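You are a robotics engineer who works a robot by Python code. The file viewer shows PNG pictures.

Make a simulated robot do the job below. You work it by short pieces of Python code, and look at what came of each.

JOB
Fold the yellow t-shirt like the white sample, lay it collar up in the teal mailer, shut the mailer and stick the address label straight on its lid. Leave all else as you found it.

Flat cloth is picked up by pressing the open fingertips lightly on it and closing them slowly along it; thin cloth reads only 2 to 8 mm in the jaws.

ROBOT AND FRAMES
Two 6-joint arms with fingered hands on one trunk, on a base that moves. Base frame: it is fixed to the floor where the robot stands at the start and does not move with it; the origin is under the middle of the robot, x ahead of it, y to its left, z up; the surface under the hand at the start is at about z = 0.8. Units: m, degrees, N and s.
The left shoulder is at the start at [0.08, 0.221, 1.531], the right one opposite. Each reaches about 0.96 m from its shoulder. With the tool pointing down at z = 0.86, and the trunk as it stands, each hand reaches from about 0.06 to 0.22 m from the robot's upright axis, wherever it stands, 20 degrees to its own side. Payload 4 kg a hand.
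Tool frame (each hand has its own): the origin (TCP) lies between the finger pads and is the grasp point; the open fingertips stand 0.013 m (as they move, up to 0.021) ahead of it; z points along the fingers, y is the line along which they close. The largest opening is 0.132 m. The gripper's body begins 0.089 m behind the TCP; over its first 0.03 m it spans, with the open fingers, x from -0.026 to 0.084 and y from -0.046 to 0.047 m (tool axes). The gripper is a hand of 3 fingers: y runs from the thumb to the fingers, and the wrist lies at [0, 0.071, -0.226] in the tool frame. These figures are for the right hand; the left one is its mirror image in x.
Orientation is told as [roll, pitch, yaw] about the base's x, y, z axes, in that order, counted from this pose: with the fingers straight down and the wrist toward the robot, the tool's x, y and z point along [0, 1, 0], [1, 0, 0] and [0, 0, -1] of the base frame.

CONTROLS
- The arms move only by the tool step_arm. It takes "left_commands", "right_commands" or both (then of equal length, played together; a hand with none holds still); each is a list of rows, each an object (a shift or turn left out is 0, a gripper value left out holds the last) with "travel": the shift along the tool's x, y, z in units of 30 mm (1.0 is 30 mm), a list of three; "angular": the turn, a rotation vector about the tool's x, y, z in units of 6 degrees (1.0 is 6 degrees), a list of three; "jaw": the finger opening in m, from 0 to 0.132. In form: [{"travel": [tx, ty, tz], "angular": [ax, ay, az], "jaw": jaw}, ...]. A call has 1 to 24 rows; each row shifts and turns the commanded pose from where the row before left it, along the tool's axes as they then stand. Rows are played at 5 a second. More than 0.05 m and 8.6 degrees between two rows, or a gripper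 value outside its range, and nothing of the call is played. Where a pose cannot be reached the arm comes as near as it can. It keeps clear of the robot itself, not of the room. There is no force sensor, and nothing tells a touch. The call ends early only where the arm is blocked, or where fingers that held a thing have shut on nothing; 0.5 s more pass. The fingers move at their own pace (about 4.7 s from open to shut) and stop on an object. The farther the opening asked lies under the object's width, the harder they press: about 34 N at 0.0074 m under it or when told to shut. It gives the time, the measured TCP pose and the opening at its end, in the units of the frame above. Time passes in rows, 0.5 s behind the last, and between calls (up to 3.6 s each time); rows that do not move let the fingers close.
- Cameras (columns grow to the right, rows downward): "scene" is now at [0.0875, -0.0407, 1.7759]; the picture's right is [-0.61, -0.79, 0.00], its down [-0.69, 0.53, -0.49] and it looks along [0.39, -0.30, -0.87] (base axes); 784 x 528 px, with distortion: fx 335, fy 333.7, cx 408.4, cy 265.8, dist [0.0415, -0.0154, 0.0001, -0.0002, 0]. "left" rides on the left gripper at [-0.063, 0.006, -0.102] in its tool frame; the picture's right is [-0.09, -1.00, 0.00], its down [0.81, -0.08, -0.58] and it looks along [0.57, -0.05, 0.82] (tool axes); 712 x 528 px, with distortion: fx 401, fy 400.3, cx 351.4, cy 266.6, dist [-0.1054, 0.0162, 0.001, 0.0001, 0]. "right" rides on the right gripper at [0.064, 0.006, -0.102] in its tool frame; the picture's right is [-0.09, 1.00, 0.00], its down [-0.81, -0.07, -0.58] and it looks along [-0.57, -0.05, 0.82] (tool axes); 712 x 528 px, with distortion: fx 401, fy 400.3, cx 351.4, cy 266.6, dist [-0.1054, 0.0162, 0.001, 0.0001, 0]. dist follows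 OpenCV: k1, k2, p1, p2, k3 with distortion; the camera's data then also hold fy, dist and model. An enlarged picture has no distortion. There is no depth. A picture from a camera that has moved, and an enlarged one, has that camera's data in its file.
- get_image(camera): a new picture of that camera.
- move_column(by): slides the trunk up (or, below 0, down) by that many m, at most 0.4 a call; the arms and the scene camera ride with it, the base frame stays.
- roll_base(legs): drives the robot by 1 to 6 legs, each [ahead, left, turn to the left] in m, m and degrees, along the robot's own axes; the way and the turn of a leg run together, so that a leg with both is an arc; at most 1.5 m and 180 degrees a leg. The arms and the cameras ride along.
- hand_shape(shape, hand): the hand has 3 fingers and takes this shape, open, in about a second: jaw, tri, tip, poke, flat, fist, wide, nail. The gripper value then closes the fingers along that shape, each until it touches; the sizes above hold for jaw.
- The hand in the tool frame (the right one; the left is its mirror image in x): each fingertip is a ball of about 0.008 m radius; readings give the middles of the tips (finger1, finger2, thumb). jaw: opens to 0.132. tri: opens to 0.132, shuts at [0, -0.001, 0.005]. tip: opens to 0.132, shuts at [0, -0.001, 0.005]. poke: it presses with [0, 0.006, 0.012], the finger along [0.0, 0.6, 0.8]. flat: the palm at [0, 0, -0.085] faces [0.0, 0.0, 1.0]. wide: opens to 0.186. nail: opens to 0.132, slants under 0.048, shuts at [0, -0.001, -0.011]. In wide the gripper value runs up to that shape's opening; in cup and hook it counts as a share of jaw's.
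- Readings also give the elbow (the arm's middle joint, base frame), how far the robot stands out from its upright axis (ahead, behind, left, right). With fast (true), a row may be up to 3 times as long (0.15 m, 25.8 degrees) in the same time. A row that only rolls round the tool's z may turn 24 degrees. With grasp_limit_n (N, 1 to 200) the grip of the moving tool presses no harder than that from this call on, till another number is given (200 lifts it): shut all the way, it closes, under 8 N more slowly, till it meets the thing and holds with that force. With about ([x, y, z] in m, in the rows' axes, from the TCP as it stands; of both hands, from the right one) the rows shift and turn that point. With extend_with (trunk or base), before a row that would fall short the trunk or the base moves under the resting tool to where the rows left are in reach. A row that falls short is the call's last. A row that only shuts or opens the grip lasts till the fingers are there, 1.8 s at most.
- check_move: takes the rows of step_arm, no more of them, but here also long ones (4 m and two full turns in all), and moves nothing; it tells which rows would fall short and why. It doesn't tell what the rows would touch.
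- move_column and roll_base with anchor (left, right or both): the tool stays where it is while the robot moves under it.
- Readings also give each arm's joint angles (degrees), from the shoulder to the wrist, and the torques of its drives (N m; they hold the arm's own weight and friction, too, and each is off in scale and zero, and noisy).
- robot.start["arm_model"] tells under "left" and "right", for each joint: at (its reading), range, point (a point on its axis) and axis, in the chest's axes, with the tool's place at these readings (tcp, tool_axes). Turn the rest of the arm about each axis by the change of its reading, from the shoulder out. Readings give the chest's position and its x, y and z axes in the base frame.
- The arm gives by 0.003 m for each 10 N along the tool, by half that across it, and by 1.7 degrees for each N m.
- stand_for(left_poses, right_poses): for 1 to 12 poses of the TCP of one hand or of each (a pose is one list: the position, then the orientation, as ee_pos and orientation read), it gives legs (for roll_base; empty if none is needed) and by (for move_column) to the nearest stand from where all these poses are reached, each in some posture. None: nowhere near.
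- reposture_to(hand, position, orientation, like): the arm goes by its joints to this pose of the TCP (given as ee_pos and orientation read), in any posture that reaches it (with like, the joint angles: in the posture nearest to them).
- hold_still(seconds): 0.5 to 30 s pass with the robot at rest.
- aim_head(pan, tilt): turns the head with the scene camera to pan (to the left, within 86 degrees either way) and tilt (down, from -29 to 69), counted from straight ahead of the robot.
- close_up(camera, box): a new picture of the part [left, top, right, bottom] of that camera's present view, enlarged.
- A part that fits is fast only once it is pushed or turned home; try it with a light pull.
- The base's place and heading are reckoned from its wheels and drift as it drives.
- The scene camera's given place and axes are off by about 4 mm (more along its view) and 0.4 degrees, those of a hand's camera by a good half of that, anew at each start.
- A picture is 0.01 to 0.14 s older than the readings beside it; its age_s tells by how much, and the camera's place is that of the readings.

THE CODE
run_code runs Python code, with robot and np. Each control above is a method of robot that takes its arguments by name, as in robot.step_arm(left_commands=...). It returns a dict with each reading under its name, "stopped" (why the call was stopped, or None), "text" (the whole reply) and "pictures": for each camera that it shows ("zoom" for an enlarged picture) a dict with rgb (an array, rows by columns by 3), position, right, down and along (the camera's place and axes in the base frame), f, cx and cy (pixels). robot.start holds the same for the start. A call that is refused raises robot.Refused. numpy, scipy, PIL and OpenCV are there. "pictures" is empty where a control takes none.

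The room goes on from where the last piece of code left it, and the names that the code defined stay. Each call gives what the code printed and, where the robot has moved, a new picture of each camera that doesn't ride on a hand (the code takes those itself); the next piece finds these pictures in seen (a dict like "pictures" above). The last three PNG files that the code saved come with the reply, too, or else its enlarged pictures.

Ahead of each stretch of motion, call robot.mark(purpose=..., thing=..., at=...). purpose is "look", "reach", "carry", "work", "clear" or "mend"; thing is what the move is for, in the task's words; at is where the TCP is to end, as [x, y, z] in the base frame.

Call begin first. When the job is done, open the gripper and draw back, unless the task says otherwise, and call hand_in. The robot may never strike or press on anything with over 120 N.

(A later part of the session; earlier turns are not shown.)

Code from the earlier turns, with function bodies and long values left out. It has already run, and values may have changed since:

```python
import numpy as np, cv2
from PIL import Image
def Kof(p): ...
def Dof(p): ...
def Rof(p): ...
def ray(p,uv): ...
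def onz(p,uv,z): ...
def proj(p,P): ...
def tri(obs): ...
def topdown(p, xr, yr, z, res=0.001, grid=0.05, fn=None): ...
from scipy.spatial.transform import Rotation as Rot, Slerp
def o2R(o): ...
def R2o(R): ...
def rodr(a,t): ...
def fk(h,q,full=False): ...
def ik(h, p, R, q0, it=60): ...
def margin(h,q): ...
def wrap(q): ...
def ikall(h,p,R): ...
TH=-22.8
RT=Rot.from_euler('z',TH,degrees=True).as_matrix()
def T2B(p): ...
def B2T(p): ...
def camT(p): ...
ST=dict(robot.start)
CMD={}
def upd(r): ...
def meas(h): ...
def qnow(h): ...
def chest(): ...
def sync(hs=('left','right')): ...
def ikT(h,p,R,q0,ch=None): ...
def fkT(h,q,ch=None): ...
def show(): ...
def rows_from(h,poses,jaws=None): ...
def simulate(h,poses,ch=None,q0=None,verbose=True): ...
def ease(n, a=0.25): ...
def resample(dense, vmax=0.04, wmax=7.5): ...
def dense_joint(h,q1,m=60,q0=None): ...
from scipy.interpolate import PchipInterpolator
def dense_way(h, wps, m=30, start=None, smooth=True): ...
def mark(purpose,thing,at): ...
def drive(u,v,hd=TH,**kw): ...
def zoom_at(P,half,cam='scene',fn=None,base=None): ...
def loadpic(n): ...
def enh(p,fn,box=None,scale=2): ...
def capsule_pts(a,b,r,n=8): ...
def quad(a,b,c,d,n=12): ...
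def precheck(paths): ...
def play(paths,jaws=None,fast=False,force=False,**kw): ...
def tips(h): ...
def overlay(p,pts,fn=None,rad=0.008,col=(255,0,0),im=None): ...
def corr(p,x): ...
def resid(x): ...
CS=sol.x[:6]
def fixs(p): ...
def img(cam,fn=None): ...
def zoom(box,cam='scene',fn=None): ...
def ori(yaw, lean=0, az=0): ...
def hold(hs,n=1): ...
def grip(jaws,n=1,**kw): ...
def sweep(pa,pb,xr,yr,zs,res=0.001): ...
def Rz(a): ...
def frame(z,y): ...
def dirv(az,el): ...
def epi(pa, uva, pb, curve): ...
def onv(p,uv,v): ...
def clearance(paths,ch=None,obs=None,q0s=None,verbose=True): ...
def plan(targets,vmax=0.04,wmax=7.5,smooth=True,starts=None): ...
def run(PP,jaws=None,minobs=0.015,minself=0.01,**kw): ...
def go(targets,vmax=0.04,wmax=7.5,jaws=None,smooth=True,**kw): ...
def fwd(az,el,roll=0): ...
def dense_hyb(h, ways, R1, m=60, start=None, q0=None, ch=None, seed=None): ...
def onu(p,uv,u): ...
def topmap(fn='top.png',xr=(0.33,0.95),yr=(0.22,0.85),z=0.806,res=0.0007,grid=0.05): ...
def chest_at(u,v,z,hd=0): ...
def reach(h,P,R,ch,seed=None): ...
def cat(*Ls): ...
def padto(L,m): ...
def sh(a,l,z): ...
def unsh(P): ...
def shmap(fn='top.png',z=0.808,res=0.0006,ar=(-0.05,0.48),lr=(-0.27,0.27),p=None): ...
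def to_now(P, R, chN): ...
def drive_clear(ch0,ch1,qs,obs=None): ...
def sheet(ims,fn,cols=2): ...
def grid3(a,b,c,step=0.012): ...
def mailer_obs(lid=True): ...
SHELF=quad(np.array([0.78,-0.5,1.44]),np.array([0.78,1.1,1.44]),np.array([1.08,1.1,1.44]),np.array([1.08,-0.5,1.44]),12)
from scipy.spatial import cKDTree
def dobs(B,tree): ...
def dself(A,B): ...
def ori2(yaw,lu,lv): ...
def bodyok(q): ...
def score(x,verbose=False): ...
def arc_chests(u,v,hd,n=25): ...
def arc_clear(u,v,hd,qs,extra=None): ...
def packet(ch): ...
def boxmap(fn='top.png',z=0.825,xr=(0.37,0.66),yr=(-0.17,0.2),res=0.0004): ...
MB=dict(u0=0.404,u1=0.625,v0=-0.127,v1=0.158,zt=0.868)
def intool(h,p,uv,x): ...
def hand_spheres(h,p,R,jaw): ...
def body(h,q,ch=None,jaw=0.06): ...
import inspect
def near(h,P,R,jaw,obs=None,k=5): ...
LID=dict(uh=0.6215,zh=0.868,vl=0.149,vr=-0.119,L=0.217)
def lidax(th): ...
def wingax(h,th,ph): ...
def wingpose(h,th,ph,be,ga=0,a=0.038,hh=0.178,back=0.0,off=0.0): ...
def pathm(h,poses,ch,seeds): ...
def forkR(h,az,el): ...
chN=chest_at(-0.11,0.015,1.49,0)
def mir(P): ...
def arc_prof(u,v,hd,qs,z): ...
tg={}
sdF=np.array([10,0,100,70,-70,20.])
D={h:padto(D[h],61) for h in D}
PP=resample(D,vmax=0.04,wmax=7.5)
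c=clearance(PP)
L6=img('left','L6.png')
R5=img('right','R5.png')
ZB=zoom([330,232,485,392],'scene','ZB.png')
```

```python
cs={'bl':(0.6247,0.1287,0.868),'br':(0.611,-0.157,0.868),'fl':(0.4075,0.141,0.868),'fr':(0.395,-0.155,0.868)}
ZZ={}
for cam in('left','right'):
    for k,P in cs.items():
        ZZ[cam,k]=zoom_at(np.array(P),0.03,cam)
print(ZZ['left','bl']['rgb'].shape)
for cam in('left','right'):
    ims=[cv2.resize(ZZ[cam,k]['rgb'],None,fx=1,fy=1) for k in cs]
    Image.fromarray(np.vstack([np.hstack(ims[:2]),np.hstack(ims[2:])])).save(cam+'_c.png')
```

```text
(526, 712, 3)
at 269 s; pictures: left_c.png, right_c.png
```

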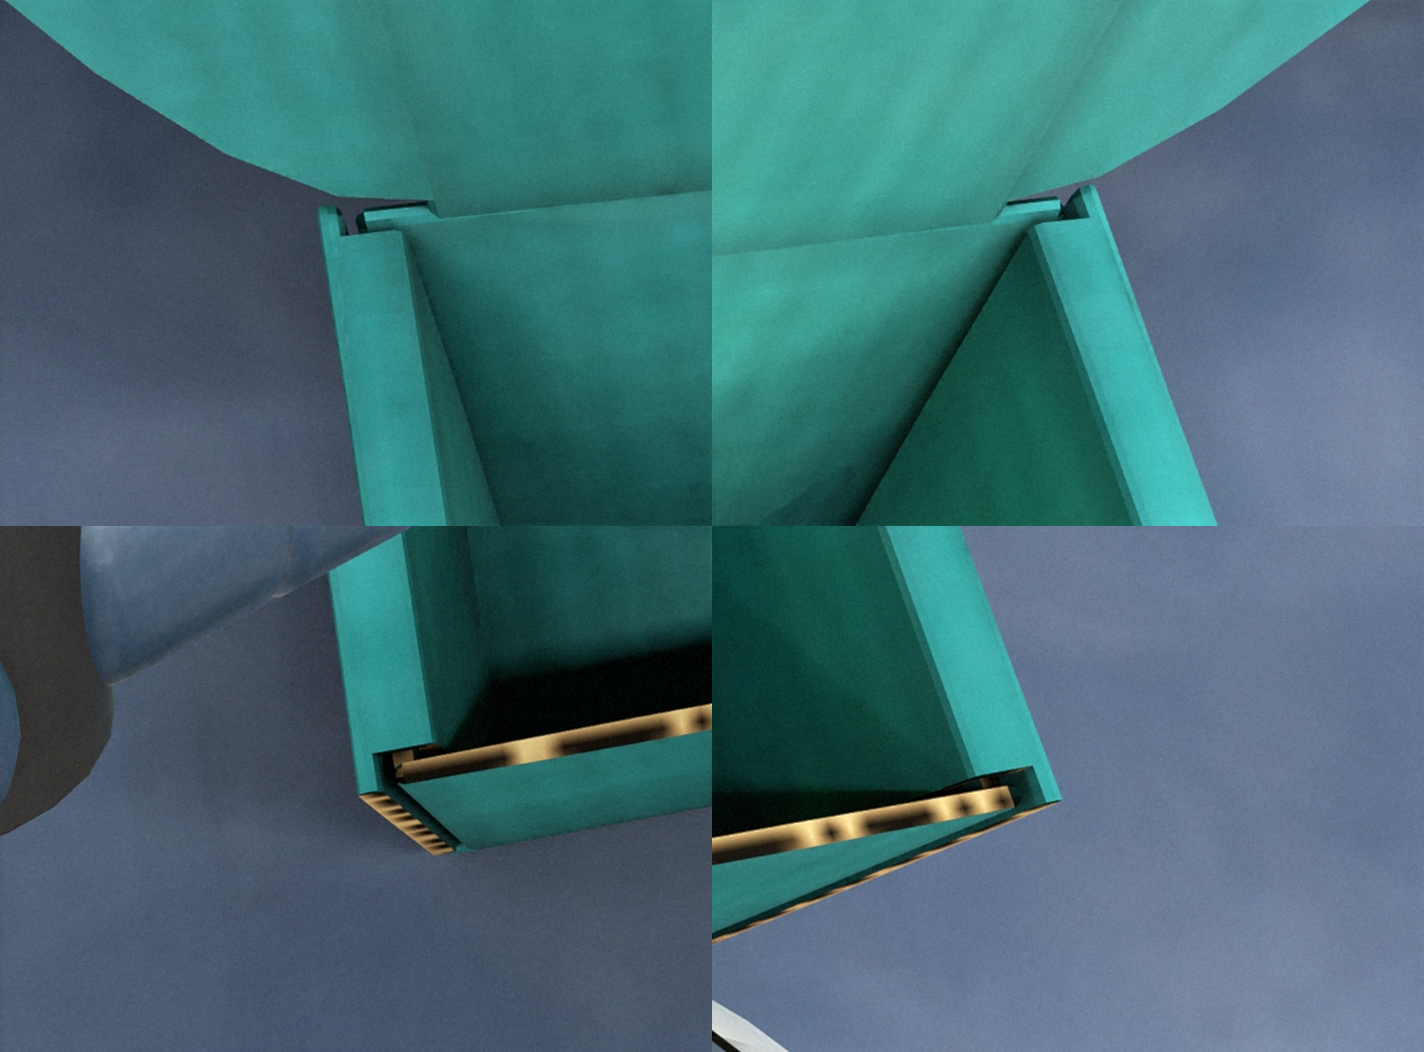

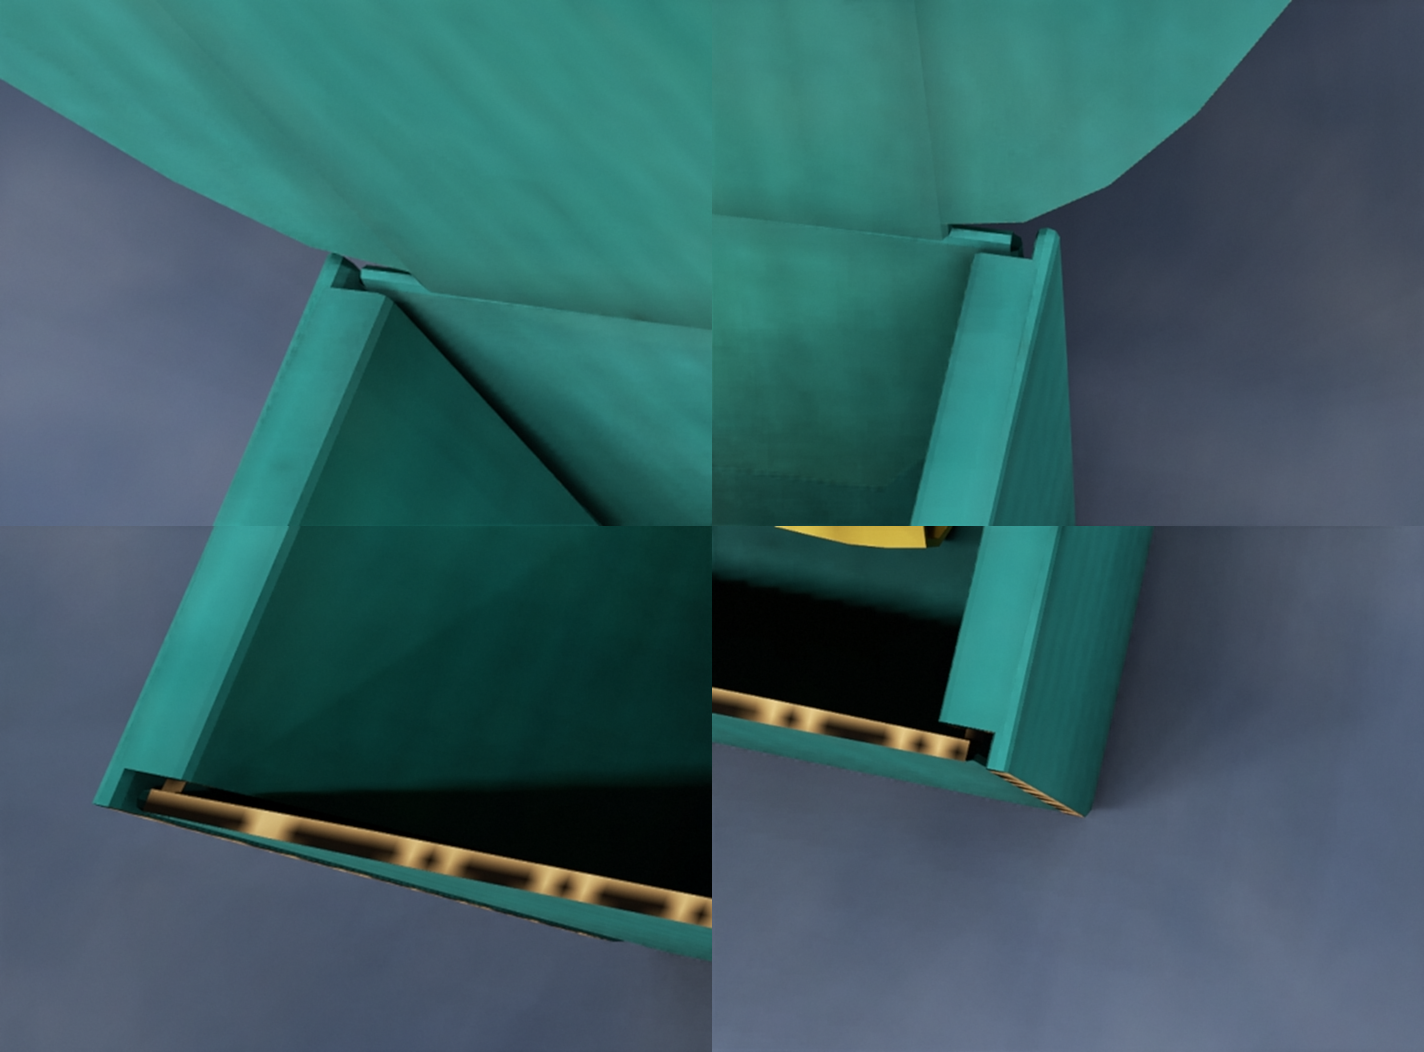

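```python
off={'bl':(0,0),'br':(712,0),'fl':(0,526),'fr':(712,526)}
def T2(k,a,b):
    o=np.array(off[k]); return tri([(ZZ['left',k],np.array(a)-o),(ZZ['right',k],np.array(b)-o)])
F={}
for nm,k,a,b in [('bl notch','bl',(342,236),(330,287)),('bl inner','bl',(400,231),(384,293)),('bl lidroot','bl',(438,216),(425,290)),('bl outer','bl',(320,210),(329,255)),
 ('br notch','br',(1088,219),(1034,259)),('br inner','br',(1037,225),(976,254)),('br lidroot','br',(1000,217),(946,238)),('br outer','br',(1094,186),(1058,233)),
 ('fl notch','fl',(372,753),(126,769)),('fl inner','fl',(432,742),(183,779)),('fl outer','fl',(359,795),(93,803)),('fl wall in','fl',(401,764),(149,789)),('fl wall out','fl',(402,783),(146,809)),
 ('fr notch','fr',(1032,766),(995,733)),('fr inner','fr',(978,776),(940,721)),('fr outer','fr',(1060,800),(1006,770)),('fr wall in','fr',(1008,786),(969,741)),('fr wall out','fr',(1014,806),(967,760))]:
    X,e=T2(k,a,b);F[nm]=X; print(nm,np.round(X,4),e)
```

```text
bl notch [0.6222 0.1295 0.8718] [array([ 7.7, 24.8]), array([ -7.4, -26.9])]
bl inner [0.6221 0.1232 0.8716] [array([ 7.1, 23.5]), array([ -6.9, -25.6])]
bl lidroot [0.6231 0.1188 0.8716] [array([ 7.4, 25. ]), array([ -7.2, -27.2])]
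bl outer [0.6264 0.1313 0.8715] [array([ 7.6, 24.3]), array([ -7.4, -26.4])]
br notch [ 0.6073 -0.1545  0.8767] [array([ 0.1, 18.2]), array([  0.5, -17.7])]
br inner [ 0.6071 -0.1481  0.877 ] [array([ 0.3, 19.3]), array([  0.4, -18.7])]
br lidroot [ 0.6089 -0.1445  0.8769] [array([ 0.3, 19.6]), array([  0.4, -18.9])]
br outer [ 0.6111 -0.1566  0.8768] [array([ 0.1, 20.3]), array([  0.6, -19.7])]
fl notch [0.4102 0.1394 0.8676] [array([1.1, 3.8]), array([ 0.6, -4.3])]
fl inner [0.41   0.1326 0.8676] [array([0.8, 3. ]), array([ 0.5, -3.4])]
fl outer [0.4061 0.1417 0.8674] [array([0.6, 2.3]), array([ 0.4, -2.6])]
fl wall in [0.4085 0.1365 0.8671] [array([0.7, 2.6]), array([ 0.4, -3. ])]
fl wall out [0.4065 0.1369 0.8662] [array([0.7, 2.6]), array([ 0.4, -2.9])]
fr notch [ 0.3981 -0.1469  0.8751] [array([-2.7, -6.9]), array([-0.8,  7. ])]
fr inner [ 0.3984 -0.1406  0.8751] [array([-2.8, -7.3]), array([-0.9,  7.4])]
fr outer [ 0.3941 -0.1489  0.8746] [array([-3.4, -8.5]), array([-1. ,  8.7])]
fr wall in [ 0.3967 -0.1441  0.8743] [array([-2.9, -7.5]), array([-0.9,  7.6])]
fr wall out [ 0.3946 -0.1442  0.8739] [array([-3.1, -7.9]), array([-1.,  8.])]
at 269 s; pictures: none, as the robot has not moved
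```

```python
M=[('bl notch','bl',(342,236),(330,287)),('bl inner','bl',(400,231),(384,293)),('bl lidroot','bl',(438,216),(425,290)),('bl outer','bl',(320,210),(329,255)),
 ('br notch','br',(1088,219),(1034,259)),('br inner','br',(1037,225),(976,254)),('br lidroot','br',(1000,217),(946,238)),('br outer','br',(1094,186),(1058,233)),
 ('fl notch','fl',(372,753),(126,769)),('fl inner','fl',(432,742),(183,779)),('fl outer','fl',(359,795),(93,803)),
 ('fr notch','fr',(1032,766),(995,733)),('fr inner','fr',(978,776),(940,721)),('fr outer','fr',(1060,800),(1006,770))]
for nm,k,a,b in M:
    o=np.array(off[k]); print(nm,np.round(onz(ZZ['left',k],np.array(a)-o,0.868)[:2],4),np.round(onz(ZZ['right',k],np.array(b)-o,0.868)[:2],4))
for nm,q in [('bl outer',(240,240)),('br outer',(540,240)),('fr outer',(562,455))]: print(nm,np.round(onz(ZB,q,0.868),4))
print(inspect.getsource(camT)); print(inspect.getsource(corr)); print(CS); print(ST['chest axes'])
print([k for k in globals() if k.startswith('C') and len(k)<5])
```

```text
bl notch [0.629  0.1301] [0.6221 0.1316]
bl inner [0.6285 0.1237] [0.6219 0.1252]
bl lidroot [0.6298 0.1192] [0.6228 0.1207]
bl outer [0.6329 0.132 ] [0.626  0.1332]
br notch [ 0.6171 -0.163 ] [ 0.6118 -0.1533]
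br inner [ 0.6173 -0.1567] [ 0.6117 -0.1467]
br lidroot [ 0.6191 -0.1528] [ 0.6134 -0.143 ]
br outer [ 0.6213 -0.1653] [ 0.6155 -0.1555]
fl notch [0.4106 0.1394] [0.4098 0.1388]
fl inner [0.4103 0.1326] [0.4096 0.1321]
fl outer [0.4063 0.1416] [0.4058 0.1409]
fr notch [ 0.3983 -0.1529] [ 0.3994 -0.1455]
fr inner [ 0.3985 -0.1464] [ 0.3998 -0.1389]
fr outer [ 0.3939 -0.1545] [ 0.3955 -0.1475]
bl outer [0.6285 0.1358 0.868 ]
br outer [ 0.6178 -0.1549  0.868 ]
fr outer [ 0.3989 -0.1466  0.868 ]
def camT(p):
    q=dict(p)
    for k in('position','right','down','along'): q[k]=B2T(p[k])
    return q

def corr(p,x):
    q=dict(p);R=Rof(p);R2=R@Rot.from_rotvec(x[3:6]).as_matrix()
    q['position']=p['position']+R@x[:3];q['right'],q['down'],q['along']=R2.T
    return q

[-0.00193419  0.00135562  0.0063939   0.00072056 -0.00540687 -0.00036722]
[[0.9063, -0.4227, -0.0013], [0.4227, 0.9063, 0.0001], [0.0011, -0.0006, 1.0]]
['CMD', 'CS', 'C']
at 269 s; pictures: none, as the robot has not moved
```

```python
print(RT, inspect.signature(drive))
TH=-24.9; RT=Rot.from_euler('z',TH,degrees=True).as_matrix(); sync()
MB.update(u0=0.4006,u1=0.6218,v0=-0.1329,v1=0.1561)
VC=0.0116
LID.update(uh=0.6195,vl=VC+0.132,vr=VC-0.132)
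OBS=np.vstack([mailer_obs(lid=True),SHELF]); TR=cKDTree(OBS)
show()
ZA=zoom([335,235,410,312],'scene','ZA.png'); ZC=zoom([410,235,485,312],'scene','ZC.png')
L6=img('left'); R5=img('right')
```

```text
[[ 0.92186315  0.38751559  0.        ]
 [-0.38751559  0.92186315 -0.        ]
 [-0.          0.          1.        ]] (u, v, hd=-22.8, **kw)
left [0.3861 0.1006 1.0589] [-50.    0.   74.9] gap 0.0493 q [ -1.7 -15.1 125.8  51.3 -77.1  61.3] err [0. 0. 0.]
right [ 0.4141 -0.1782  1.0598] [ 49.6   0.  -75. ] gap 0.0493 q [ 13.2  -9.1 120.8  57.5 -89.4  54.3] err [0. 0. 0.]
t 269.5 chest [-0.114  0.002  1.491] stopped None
at 269 s; pictures: ZA.png, ZC.png
```

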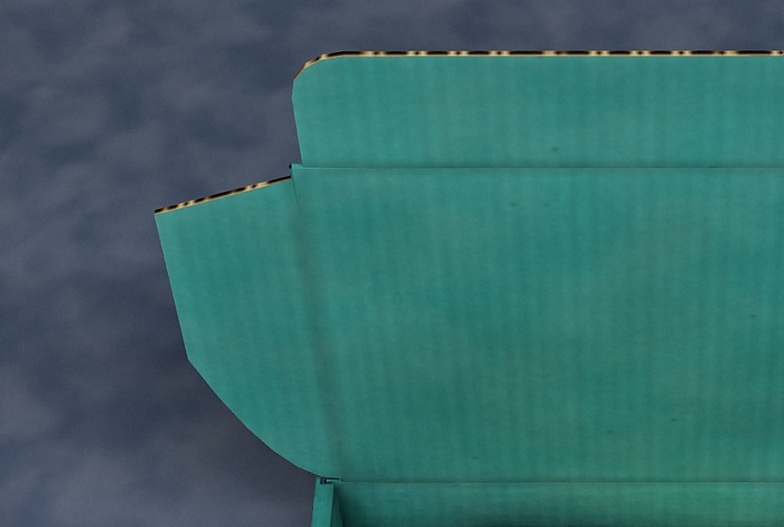

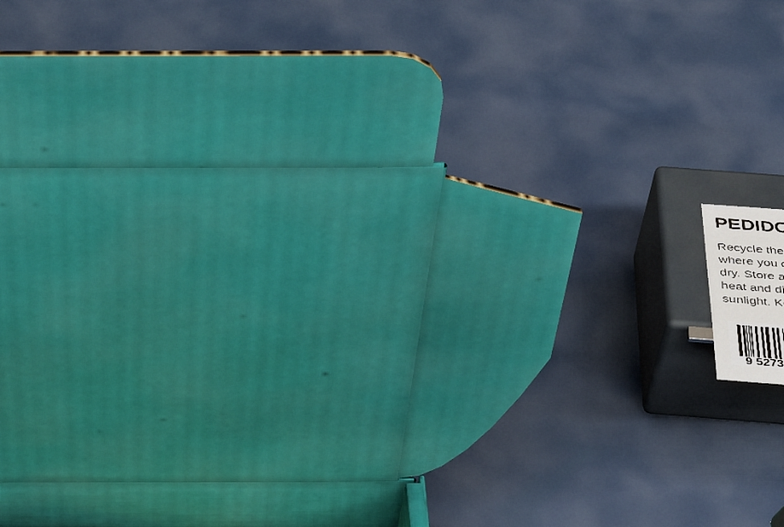

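```python
for nm,p,q in [('L root',ZA,(340,481)),('L low',ZA,(188,359)),('L top',ZA,(156,215)),('L wingroot',ZA,(292,179)),('L lidcorner',ZA,(293,168)),('tuck L',ZA,(301,166)),('tuck top L',ZA,(350,56)),('tuck top mid',ZA,(700,55)),('L m1',ZA,(275,451)),('L m2',ZA,(232,412)),
  ('R root',ZC,(400,480)),('R low',ZC,(552,357)),('R top',ZC,(581,213)),('R wingroot',ZC,(445,178)),('R lidcorner',ZC,(444,167)),('tuck R',ZC,(436,165)),('tuck top R',ZC,(390,55))]:
    print(nm,np.round(onu(p,q,0.6185),4))
```

```text
L root [0.6185 0.1468 0.8707]
L low [0.6185 0.2041 0.9624]
L top [0.6185 0.203  1.0566]
L wingroot [0.6185 0.1452 1.0781]
L lidcorner [0.6185 0.144  1.0845]
tuck L [0.6185 0.1407 1.0857]
tuck top L [0.6185 0.1154 1.1463]
tuck top mid [ 0.6185 -0.0166  1.1467]
L m1 [0.6185 0.1743 0.8943]
L m2 [0.6185 0.19   0.924 ]
R root [ 0.6185 -0.1193  0.8715]
R low [ 0.6185 -0.1777  0.9637]
R top [ 0.6185 -0.1768  1.0575]
R wingroot [ 0.6185 -0.1196  1.0784]
R lidcorner [ 0.6185 -0.1186  1.0849]
tuck R [ 0.6185 -0.1153  1.086 ]
tuck top R [ 0.6185 -0.0921  1.1466]
at 269 s; pictures: none, as the robot has not moved
```

```python
from scipy.optimize import brentq
WPOLY=np.array([(0,0.002),(0.012,0.003),(0.030,0.025),(0.046,0.055),(0.0595,0.093),(0.0585,0.187),(0,0.209)])
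def poly_d(pts2,poly):
    out=[]
    pl=(poly*1e4).astype(np.float32).reshape(-1,1,2)
    for x in pts2: out.append(max(0,-cv2.pointPolygonTest(pl,(float(x[0]*1e4),float(x[1]*1e4)),True)/1e4))
    return np.array(out)
def panel_d(cs,rs,O,e1,e2,n,poly,th=0.0011):
    X=cs-O; d2=poly_d(np.c_[X@e1,X@e2],poly); dn=np.maximum(np.abs(X@n)-th,0)
    return np.hypot(d2,dn)-rs
def HS(h,P,R,j):
    S=hand_spheres(h,P,R,j); cs=np.array([s[0] for s in S]); rs=np.array([s[1] for s in S]); return cs,rs
def wing_d(h,cs,rs,th,ph):
    C,d,n,eh=wingax(h,th,ph); return panel_d(cs,rs,C,d,eh,n,WPOLY)
LPOLY=np.array([(-0.132,0),(0.132,0),(0.132,0.216),(-0.132,0.216)]); TPOLY=np.array([(-0.128,0),(0.128,0),(0.128,0.04),(0.118,0.055),(0.104,0.061),(-0.104,0.061),(-0.118,0.055),(-0.128,0.04)])
V_=np.array([0,1.,0])
def lid_d(cs,rs,th):
    eh,en=lidax(th); return panel_d(cs,rs,np.array([LID['uh'],VC,LID['zh']]),V_,eh,en,LPOLY)
def tuckax(th,ps):
    eh,en=lidax(th); O=np.array([LID['uh'],VC,LID['zh']])+0.216*eh; f=np.radians(ps)
    return O,np.cos(f)*eh+np.sin(f)*en,-np.cos(f)*en+np.sin(f)*eh   # crease, direction, outer normal
def tuck_d(cs,rs,th,ps):
    O,d,n=tuckax(th,ps); return panel_d(cs,rs,O,V_,d,n,TPOLY)
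def fork_pose(h,F,Tm,el):
    y=F-Tm; L=np.linalg.norm(y); y=y/L
    z=np.cross(y,[0,0,1.]); z*=np.sign(z[0]); z=z/np.linalg.norm(z); z=z*np.cos(np.radians(el))+np.array([0,0,np.sin(np.radians(el))])
    return (F+Tm)/2-0.0045*z,frame(z,y),L-0.016
def fork_at(h,ph,a,b,gap,el=-10,hh=0.155):
    s=1 if h=='left' else -1
    C,d,n,eh=wingax(h,0,ph); Tm=C+hh*eh+np.array([-0.0102-gap,-s*b,0])
    def f(o):
        P,R,j=fork_pose(h,C+hh*eh+a*d+o*n,Tm,el); cs,rs=HS(h,P,R,j); return wing_d(h,cs[5:27],rs[5:27],0,ph).min()
    o=brentq(f,0.004,0.035); return fork_pose(h,C+hh*eh+a*d+o*n,Tm,el)+(o,)
KEY=[(0,0.052,0.000,0.001),(15,0.050,0.008,0.001),(30,0.049,0.020,0.001),(45,0.048,0.036,0.002),(60,0.047,0.052,0.005),(75,0.046,0.060,0.014),(90,0.046,0.068,0.022),(105,0.046,0.078,0.026),(120,0.046,0.088,0.026)]
for ph,a,b,gap in KEY:
    P,R,j,o=fork_at('right',ph,a,b,gap); cs,rs=HS('right',P,R,j)
    q,m=reach('right',P,R,chest(),seed=sdF)
    print(ph,np.round(P,4),'az %.0f'%np.degrees(np.arctan2(R[1,2],R[0,2])),'jaw %.3f o %.4f'%(j,o),'thumb-wing %.4f thumb-lid %.4f tuck %.3f'%(wing_d('right',cs[27:],rs[27:],0,ph).min(),lid_d(cs,rs,0).min(),tuck_d(cs,rs,0,0).min()),np.round(q),round(m))
```

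```text
0 [ 0.617  -0.1483  1.0238] az 26 jaw 0.042 o 0.0141 thumb-wing 0.0015 thumb-lid 0.0015 tuck 0.053 [ 10.  20.  62.  84. -76.  -0.] 39
15 [ 0.6106 -0.1435  1.0238] az 12 jaw 0.046 o 0.0156 thumb-wing 0.0041 thumb-lid 0.0016 tuck 0.053 [  5.  12.  73.  84. -58.   5.] 57
30 [ 0.604  -0.1355  1.0238] az 0 jaw 0.054 o 0.0156 thumb-wing 0.0132 thumb-lid 0.0016 tuck 0.053 [ -2.   7.  79.  83. -39.  10.] 68
45 [ 0.5971 -0.1238  1.0238] az -8 jaw 0.065 o 0.0144 thumb-wing 0.0282 thumb-lid 0.0026 tuck 0.053 [ -8.   5.  82.  79. -24.  15.] 65
60 [ 0.5903 -0.1104  1.0238] az -13 jaw 0.072 o 0.0121 thumb-wing 0.0443 thumb-lid 0.0056 tuck 0.054 [-13.   4.  82.  73. -16.  22.] 65
75 [ 0.5821 -0.1003  1.0238] az -12 jaw 0.067 o 0.0100 thumb-wing 0.0543 thumb-lid 0.0146 tuck 0.056 [-14.   4.  83.  72. -15.  23.] 64
90 [ 0.576  -0.0904  1.0238] az -10 jaw 0.063 o 0.0096 thumb-wing 0.0580 thumb-lid 0.0226 tuck 0.058 [-14.   3.  84.  73. -17.  22.] 63
105 [ 0.5736 -0.0795  1.0238] az -8 jaw 0.060 o 0.0096 thumb-wing 0.0558 thumb-lid 0.0266 tuck 0.057 [-15.   3.  84.  74. -18.  20.] 63
120 [ 0.5745 -0.0688  1.0238] az -7 jaw 0.058 o 0.0103 thumb-wing 0.0503 thumb-lid 0.0266 tuck 0.056 [-16.   3.  84.  75. -19.  20.] 63
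at 269 s; pictures: none, as the robot has not moved
```

```python
def fork_open(h,j=0.07,back=0.0):
    P,R,j0,o=fork_at(h,*KEY[0]); return P+R[:,1]*(j-j0)/2-back*R[:,2],R
tg={h:[fork_open(h,0.07,0.06)] for h in('left','right')}
print(tg)
mark('reach','side flaps of the teal mailer',tg['right'][0][0])
PP=plan(tg,vmax=0.035,wmax=6)
run(PP,jaws={'left':0.07,'right':0.07})
show()
L6=img('left','L6.png'); R5=img('right','R5.png')
```

```text
{'left': [(array([0.56997616, 0.21004612, 1.03420031]), array([[-0.15616809,  0.43725786,  0.88567324],
       [ 0.07592903,  0.89933618, -0.43061493],
       [-0.98480775,  0.        , -0.17364818]]))], 'right': [(array([ 0.56997616, -0.18684612,  1.03420031]), array([[ 0.15616809,  0.43725786,  0.88567324],
       [ 0.07592903, -0.89933618,  0.43061493],
       [ 0.98480775,  0.        , -0.17364818]]))]}
left n 8 margin 24.3 ikerr 0.0000 qend [ 19.  14.  72.  83. -85.   3.] maxdq 9.6
right n 8 margin 26.8 ikerr 0.0000 qend [ 16.  13.  73.  83. -82.   4.] maxdq 8.1
clear obs 0.034 @7  self 0.175 @0
left [0.5697 0.2106 1.0352] [-80.2   0.1  64. ] gap 0.0693 q [ 19.1  12.8  73.6  82.9 -85.    3.3] err [-0.3  0.6  1. ]
right [ 0.5698 -0.1868  1.0343] [ 80.   -0.2 -64.1] gap 0.0693 q [ 16.3  11.8  74.9  82.7 -82.3   4. ] err [-0.2  0.1  0.1]
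t 271.6 chest [-0.113  0.002  1.491] stopped None
at 272 s; pictures: scene, L6.png, R5.png
```

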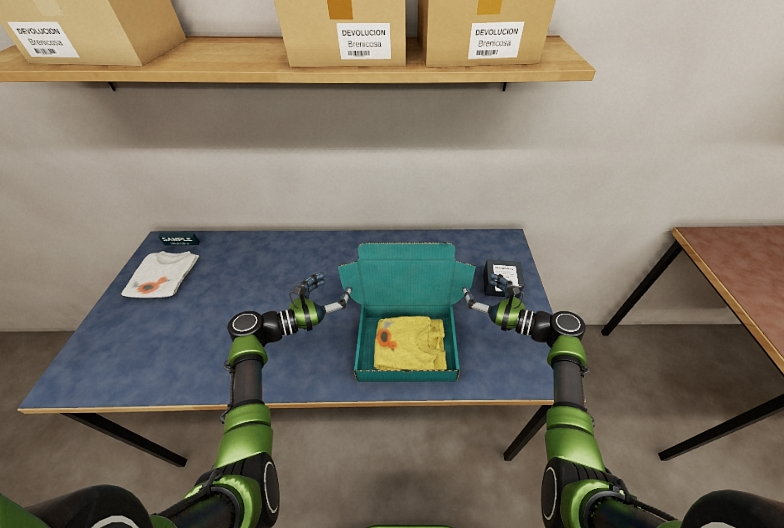

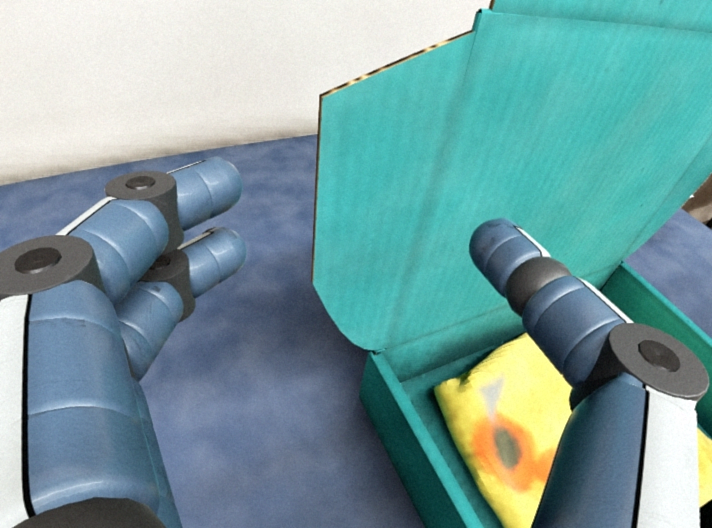

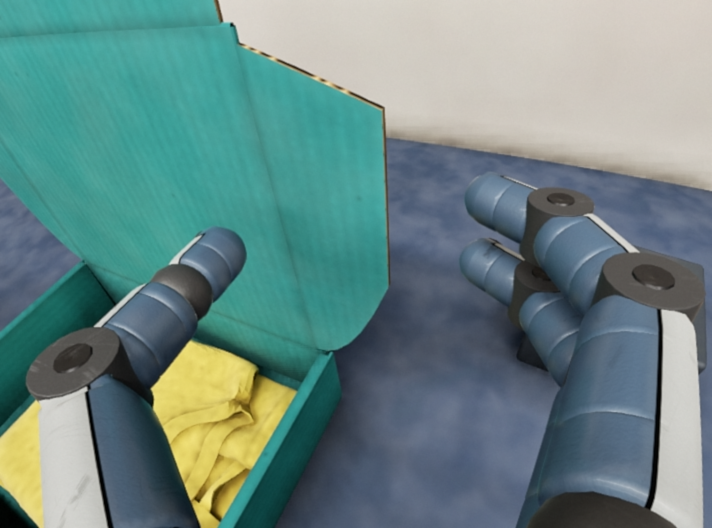

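```python
for nm,p,q,ps,qs in [('L top',L6,(323,97),ZA,(156,215)),('L low',L6,(315,286),ZA,(188,359)),('L lidcorner',L6,(481,14),ZA,(293,168)),('L root',L6,(384,351),ZA,(340,481)),
   ('R top',R5,(383,110),ZC,(581,213)),('R low',R5,(388,289),ZC,(552,357)),('R lidcorner',R5,(232,27),ZC,(444,167)),('R root',R5,(319,350),ZC,(400,480))]:
    X,e=tri([(p,q),(ps,qs)]); print(nm,np.round(X,4),e,'plane',np.round(onu(p,q,0.6185),4))
```

```text
L top [0.6156 0.2023 1.0605] [array([1.1, 1.2]), array([-0.8, -1.1])] plane [0.6185 0.2014 1.0597]
L low [0.6145 0.2029 0.9668] [array([-0.2, -0.7]), array([0. , 0.8])] plane [0.6185 0.201  0.9615]
L lidcorner [0.6154 0.1433 1.0878] [array([-0., -0.]), array([0., 0.])] plane [0.6185 0.1405 1.0872]
L root [0.6162 0.1463 0.8735] [array([-0. , -0.3]), array([-0.1,  0.4])] plane [0.6185 0.1443 0.8688]
R top [ 0.622  -0.1776  1.053 ] [array([ 1.1, -1.2]), array([-0.8,  1.1])] plane [ 0.6185 -0.1786  1.0541]
R low [ 0.619  -0.1781  0.9609] [array([ 0.8, -2.5]), array([-0.1,  3. ])] plane [ 0.6185 -0.1779  0.9595]
R lidcorner [ 0.6214 -0.1189  1.0808] [array([ 1.2, -1.8]), array([-1. ,  1.7])] plane [ 0.6185 -0.1206  1.0809]
R root [ 0.6218 -0.1202  0.866 ] [array([ 0. , -0.7]), array([0.3, 1. ])] plane [ 0.6185 -0.1229  0.8714]
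at 272 s; pictures: none, as the robot has not moved
```

```python
KA=np.array(KEY)
def fk_ph(h,ph):
    a,b,g=[float(PchipInterpolator(KA[:,0],KA[:,i])(ph)) for i in (1,2,3)]
    return fork_at(h,ph,a,b,g)[:3]
paths={};jw={}
for h in('left','right'):
    L=[fork_open(h,0.07,b) for b in (0.052,0.036,0.020,0.008,0.002)]; J=[0.07]*5
    for j in (0.064,0.058,0.053,0.048,0.044):
        L.append(fork_open(h,j,0.0)); J.append(j)
    for ph in (0,5,11,18,25,32,39,46,53,60):
        P,R,j=fk_ph(h,ph); L.append((P,R)); J.append(j)
    paths[h]=L; jw[h]=J
print(np.round(jw['right'],3))
mark('work','side flaps of the teal mailer',paths['right'][-1][0])
play(paths,jaws=jw,grasp_limit_n=15)
show()
ZB=zoom([330,232,485,392],'scene','ZB.png'); L6=img('left','L6.png'); R5=img('right','R5.png')
```

```text
[0.07  0.07  0.07  0.07  0.07  0.064 0.058 0.053 0.048 0.044 0.042 0.043
 0.044 0.047 0.051 0.056 0.061 0.066 0.07  0.072]
left [0.5892 0.1348 1.0244] [-80.    0.  102.7] gap 0.0621 q [ -9.7   2.9  84.4  74.1 -18.6  20.7] err [-1.   1.2  0.6]
right [ 0.5893 -0.1115  1.0248] [  79.9    0.1 -103. ] gap 0.0621 q [-12.9   3.7  83.6  71.  -15.4  24.2] err [-0.9 -1.1  1. ]
t 276.1 chest [-0.114  0.002  1.491] stopped None
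at 277 s; pictures: scene, ZB.png, L6.png, R5.png
```

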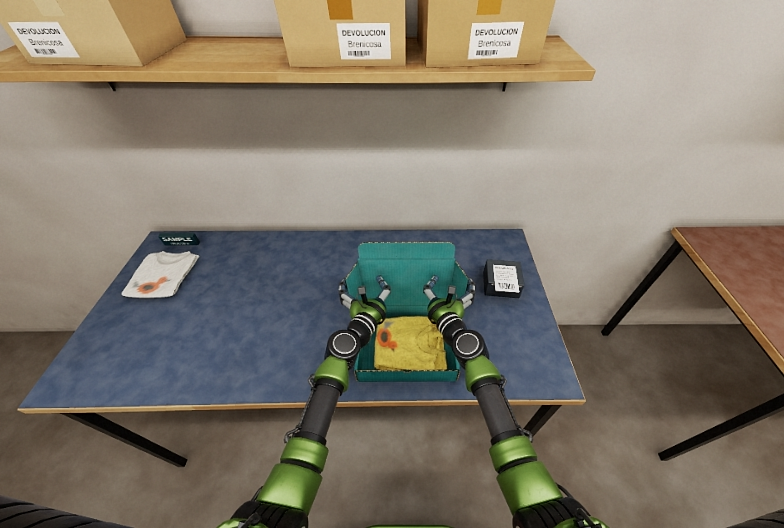

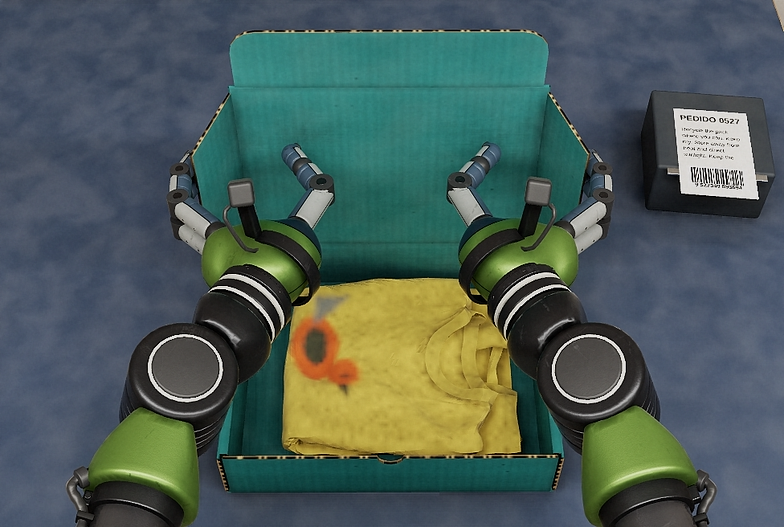

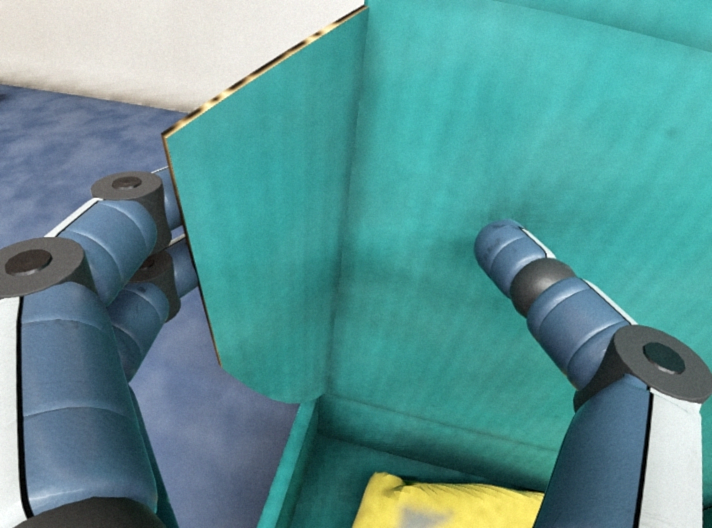

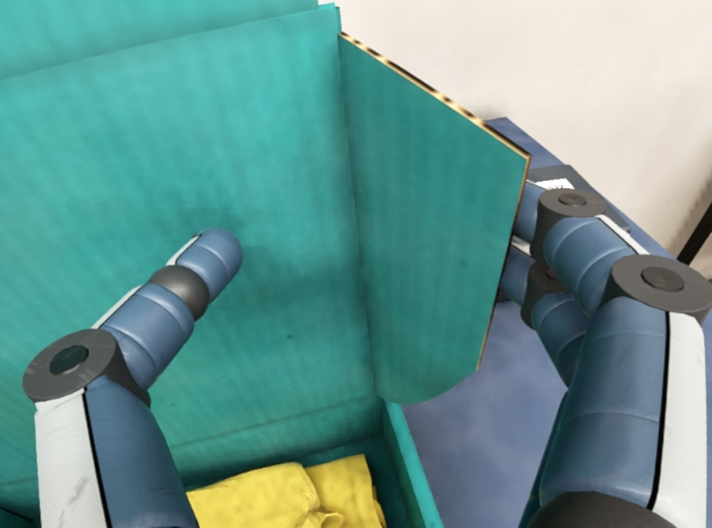

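```python
def push_pose(h,th,ph,a=0.046,hh=0.155,az=-10,el=-10,j=0.062,o=0.0096):
    C,d,n,eh=wingax(h,th,ph); R=forkR(h,az,el); F=C+hh*eh+a*d+o*n
    return F-R@np.array([0,0.008+j/2,0.005]),R
paths={}
for h in('left','right'):
    paths[h]=[push_pose(h,0,ph,az=az,o=o) for ph,az,o in [(64,-13,0.0115),(72,-12,0.0103),(82,-11,0.0096),(92,-10,0.0096),(102,-8,0.0096),(111,-7,0.0096),(118,-7,0.01),(120,-7,0.01),(118,-7,0.01),(110,-7,0.0096),(100,-7,0.0096),(91,-7,0.0096),(86,-7,0.0096)]]
print(CMD['right'][0],[np.round(p[0],3) for p in paths['right']][:3]); print(clearance(paths,obs=SHELF))
mark('work','side flaps of the teal mailer',paths['right'][-1][0])
play(paths,jaws={'left':0.062,'right':0.062})
show()
ZB=zoom([330,232,485,392],'scene','ZB.png'); L6=img('left','L6.png'); R5=img('right','R5.png')
```

```text
[ 0.59025177 -0.11041292  1.02378142] [array([ 0.587, -0.112,  1.024]), array([ 0.582, -0.105,  1.024]), array([ 0.578, -0.097,  1.024])]
left n 13 margin 61.2 ikerr 0.0000 qend [ -9.   1.  86.  78. -25.  17.] maxdq 1.9
right n 13 margin 62.0 ikerr 0.0000 qend [-12.   2.  85.  77. -22.  18.] maxdq 1.9
clear obs 0.419 @0  self -0.004 @7
{'obs': np.float64(0.41901940283050343), 'self': np.float64(-0.003721719727596634), 'q': {'left': array([ -9.15523041,   1.4096769 ,  85.80236573,  77.55350786,
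       -24.55391172,  16.68756623]), 'right': array([-12.21795766,   2.12662192,  84.94952003,  76.51220476,
       -21.74579923,  17.99295318])}}
left [0.5739 0.1176 1.0237] [-79.9   0.   97. ] gap 0.0621 q [ -9.2   0.9  86.7  77.1 -24.6  17.3] err [-0.2  0.5 -0.2]
right [ 0.5742 -0.0934  1.0239] [ 80.   -0.2 -97.4] gap 0.0621 q [-12.6   1.7  85.8  75.3 -21.1  19.2] err [0.1 0.5 0. ]
t 280.5 chest [-0.113  0.002  1.491] stopped None
at 280 s; pictures: scene, ZB.png, L6.png, R5.png
```

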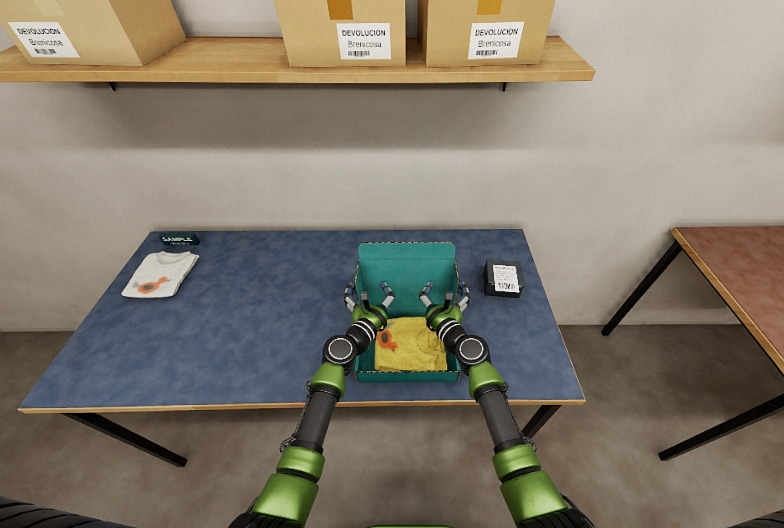

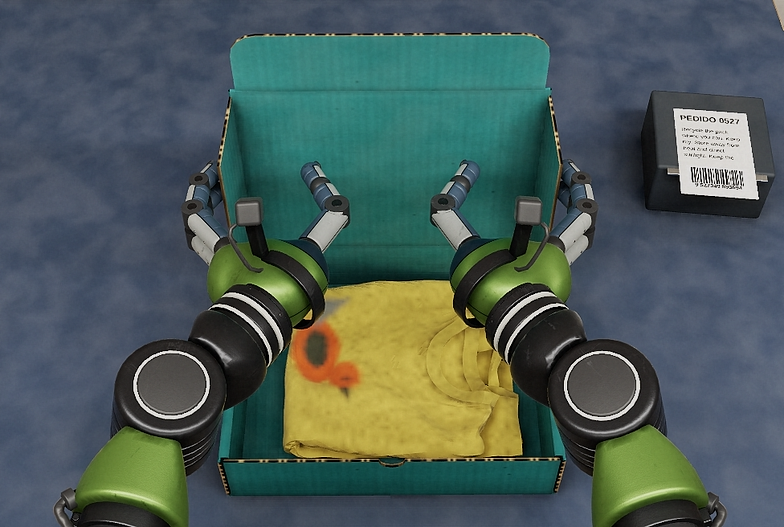

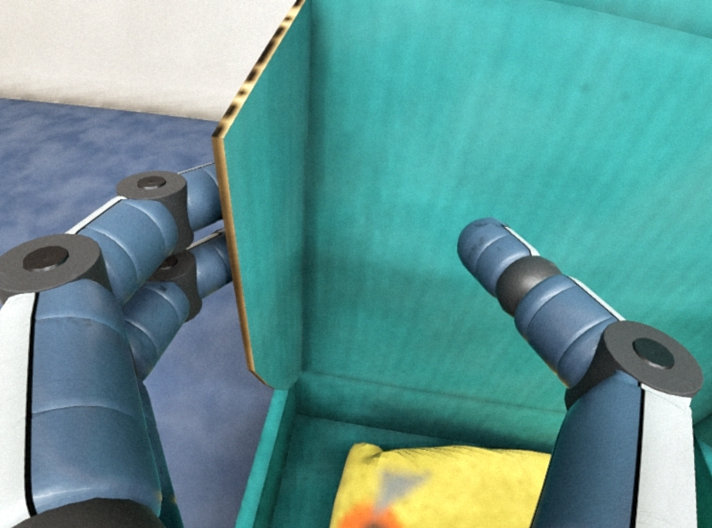

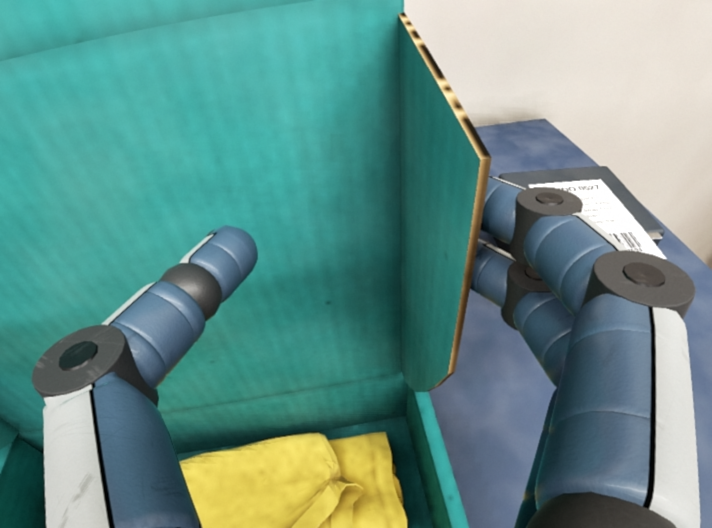

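```python
for nm,q in [('fl',(219,461)),('fr',(566,459))]: print(nm,np.round(onz(ZB,q,0.868),4))
def setbox(du,dv):
    global VC,OBS,TR
    MB.update(u0=MB['u0']+du,u1=MB['u1']+du,v0=MB['v0']+dv,v1=MB['v1']+dv); VC+=dv
    LID.update(uh=LID['uh']+du,vl=VC+0.132,vr=VC-0.132)
    OBS=np.vstack([mailer_obs(lid=False),SHELF]); TR=cKDTree(OBS)
setbox(-0.0039,-0.0025)
def lidclear(h,P,R,j,th,ph,ps=0):
    cs,rs=HS(h,P,R,j)
    return np.round([lid_d(cs,rs,th).min(),tuck_d(cs,rs,th,ps).min(),wing_d(h,cs,rs,th,ph).min()],4)
seq=[(0,90,-6,-10),(1,97,-4,-10),(4,103,-2,-9),(9,106,0,-7),(15,106,0,-5),(22,106,0,-2),(29,106,0,1),(36,106,0,3),(42,106,0,5),(47,106,0,7),(50,106,0,8)]
paths={h:[push_pose(h,th,ph,a=0.043,az=az,el=el) for th,ph,az,el in seq] for h in('left','right')}
for (th,ph,az,el),(P,R) in zip(seq,paths['right']): print(th,np.round(P,3),lidclear('right',P,R,0.062,th,ph))
c=clearance(paths); print(precheck(paths), ST['left_joint torques'], ST['right_joint torques'])
```

```text
fl [0.3991 0.1546 0.868 ]
fr [ 0.4011 -0.1346  0.868 ]
0 [ 0.572 -0.093  1.024] [0.0257 0.0566 0.0001]
1 [ 0.567 -0.088  1.023] [0.0293 0.0561 0.0002]
4 [ 0.557 -0.083  1.02 ] [ 0.0321  0.0556 -0.0002]
9 [ 0.543 -0.081  1.015] [ 0.0314  0.0552 -0.0006]
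15 [ 0.528 -0.081  1.007] [ 0.0306  0.0549 -0.0008]
22 [ 0.512 -0.081  0.995] [ 0.0298  0.0546 -0.001 ]
29 [ 0.497 -0.081  0.982] [ 0.029   0.0545 -0.0013]
36 [ 0.484 -0.081  0.967] [ 0.0281  0.0544 -0.0015]
42 [ 0.474 -0.081  0.953] [ 0.0275  0.0544 -0.0017]
47 [ 0.467 -0.081  0.941] [ 0.027   0.0543 -0.0018]
50 [ 0.464 -0.081  0.933] [ 0.0267  0.0541 -0.0019]
left n 11 margin 25.9 ikerr 0.0000 qend [-11.  -4.  62. 138. -47. -60.] maxdq 13.1
right n 11 margin 22.5 ikerr 0.0000 qend [-14.  -3.  61. 141. -46. -63.] maxdq 14.0
clear obs 0.032 @10  self 0.036 @10
True [-0.33, 11.19, 0.17, 8.07, 0.3, -0.02, -0.29] [-1.21, 10.96, 0.7, 4.3, 0.33, 0.1, 0.07]
at 280 s; pictures: scene
```

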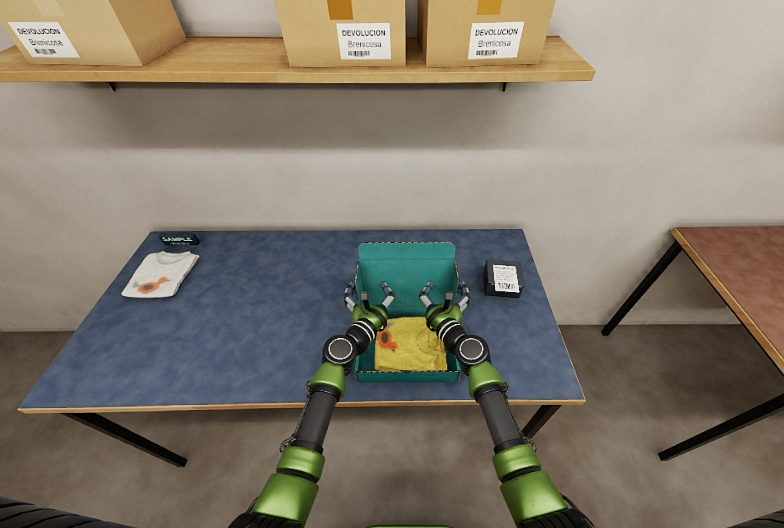

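```python
seq=[(0,90,-6,-10),(0.5,97,-4,-10),(2,103,-2,-10),(6,106,0,-9),(11,106,0,-8),(17,106,0,-7),(23,106,0,-6),(28,106,0,-5),(31,106,0,-4)]
paths={h:[push_pose(h,th,ph,a=0.043,az=az,el=el) for th,ph,az,el in seq] for h in('left','right')}
mark('work','lid of the teal mailer',paths['right'][-1][0])
run(paths)
show()
ZB=zoom([330,232,485,392],'scene','ZB.png'); L6=img('left','L6.png'); R5=img('right','R5.png')
```

```text
left n 9 margin 56.6 ikerr 0.0000 qend [-10.  -8.  84. 107. -32. -20.] maxdq 6.6
right n 9 margin 54.5 ikerr 0.0000 qend [-13.  -7.  83. 109. -29. -21.] maxdq 7.0
clear obs 0.077 @8  self 0.036 @8
left [0.4931 0.0996 0.9787] [-86.1   0.1  90. ] gap 0.0615 q [ -9.7  -8.1  84.1 107.6 -31.9 -19.7] err [0.  0.1 0.1]
right [ 0.4928 -0.0798  0.9783] [ 86.    0.1 -90. ] gap 0.0615 q [-12.9  -7.6  83.5 110.  -29.2 -21.5] err [-0.3  1.5 -0.3]
t 282.8 chest [-0.114  0.002  1.491] stopped None
at 283 s; pictures: scene, ZB.png, L6.png, R5.png
```

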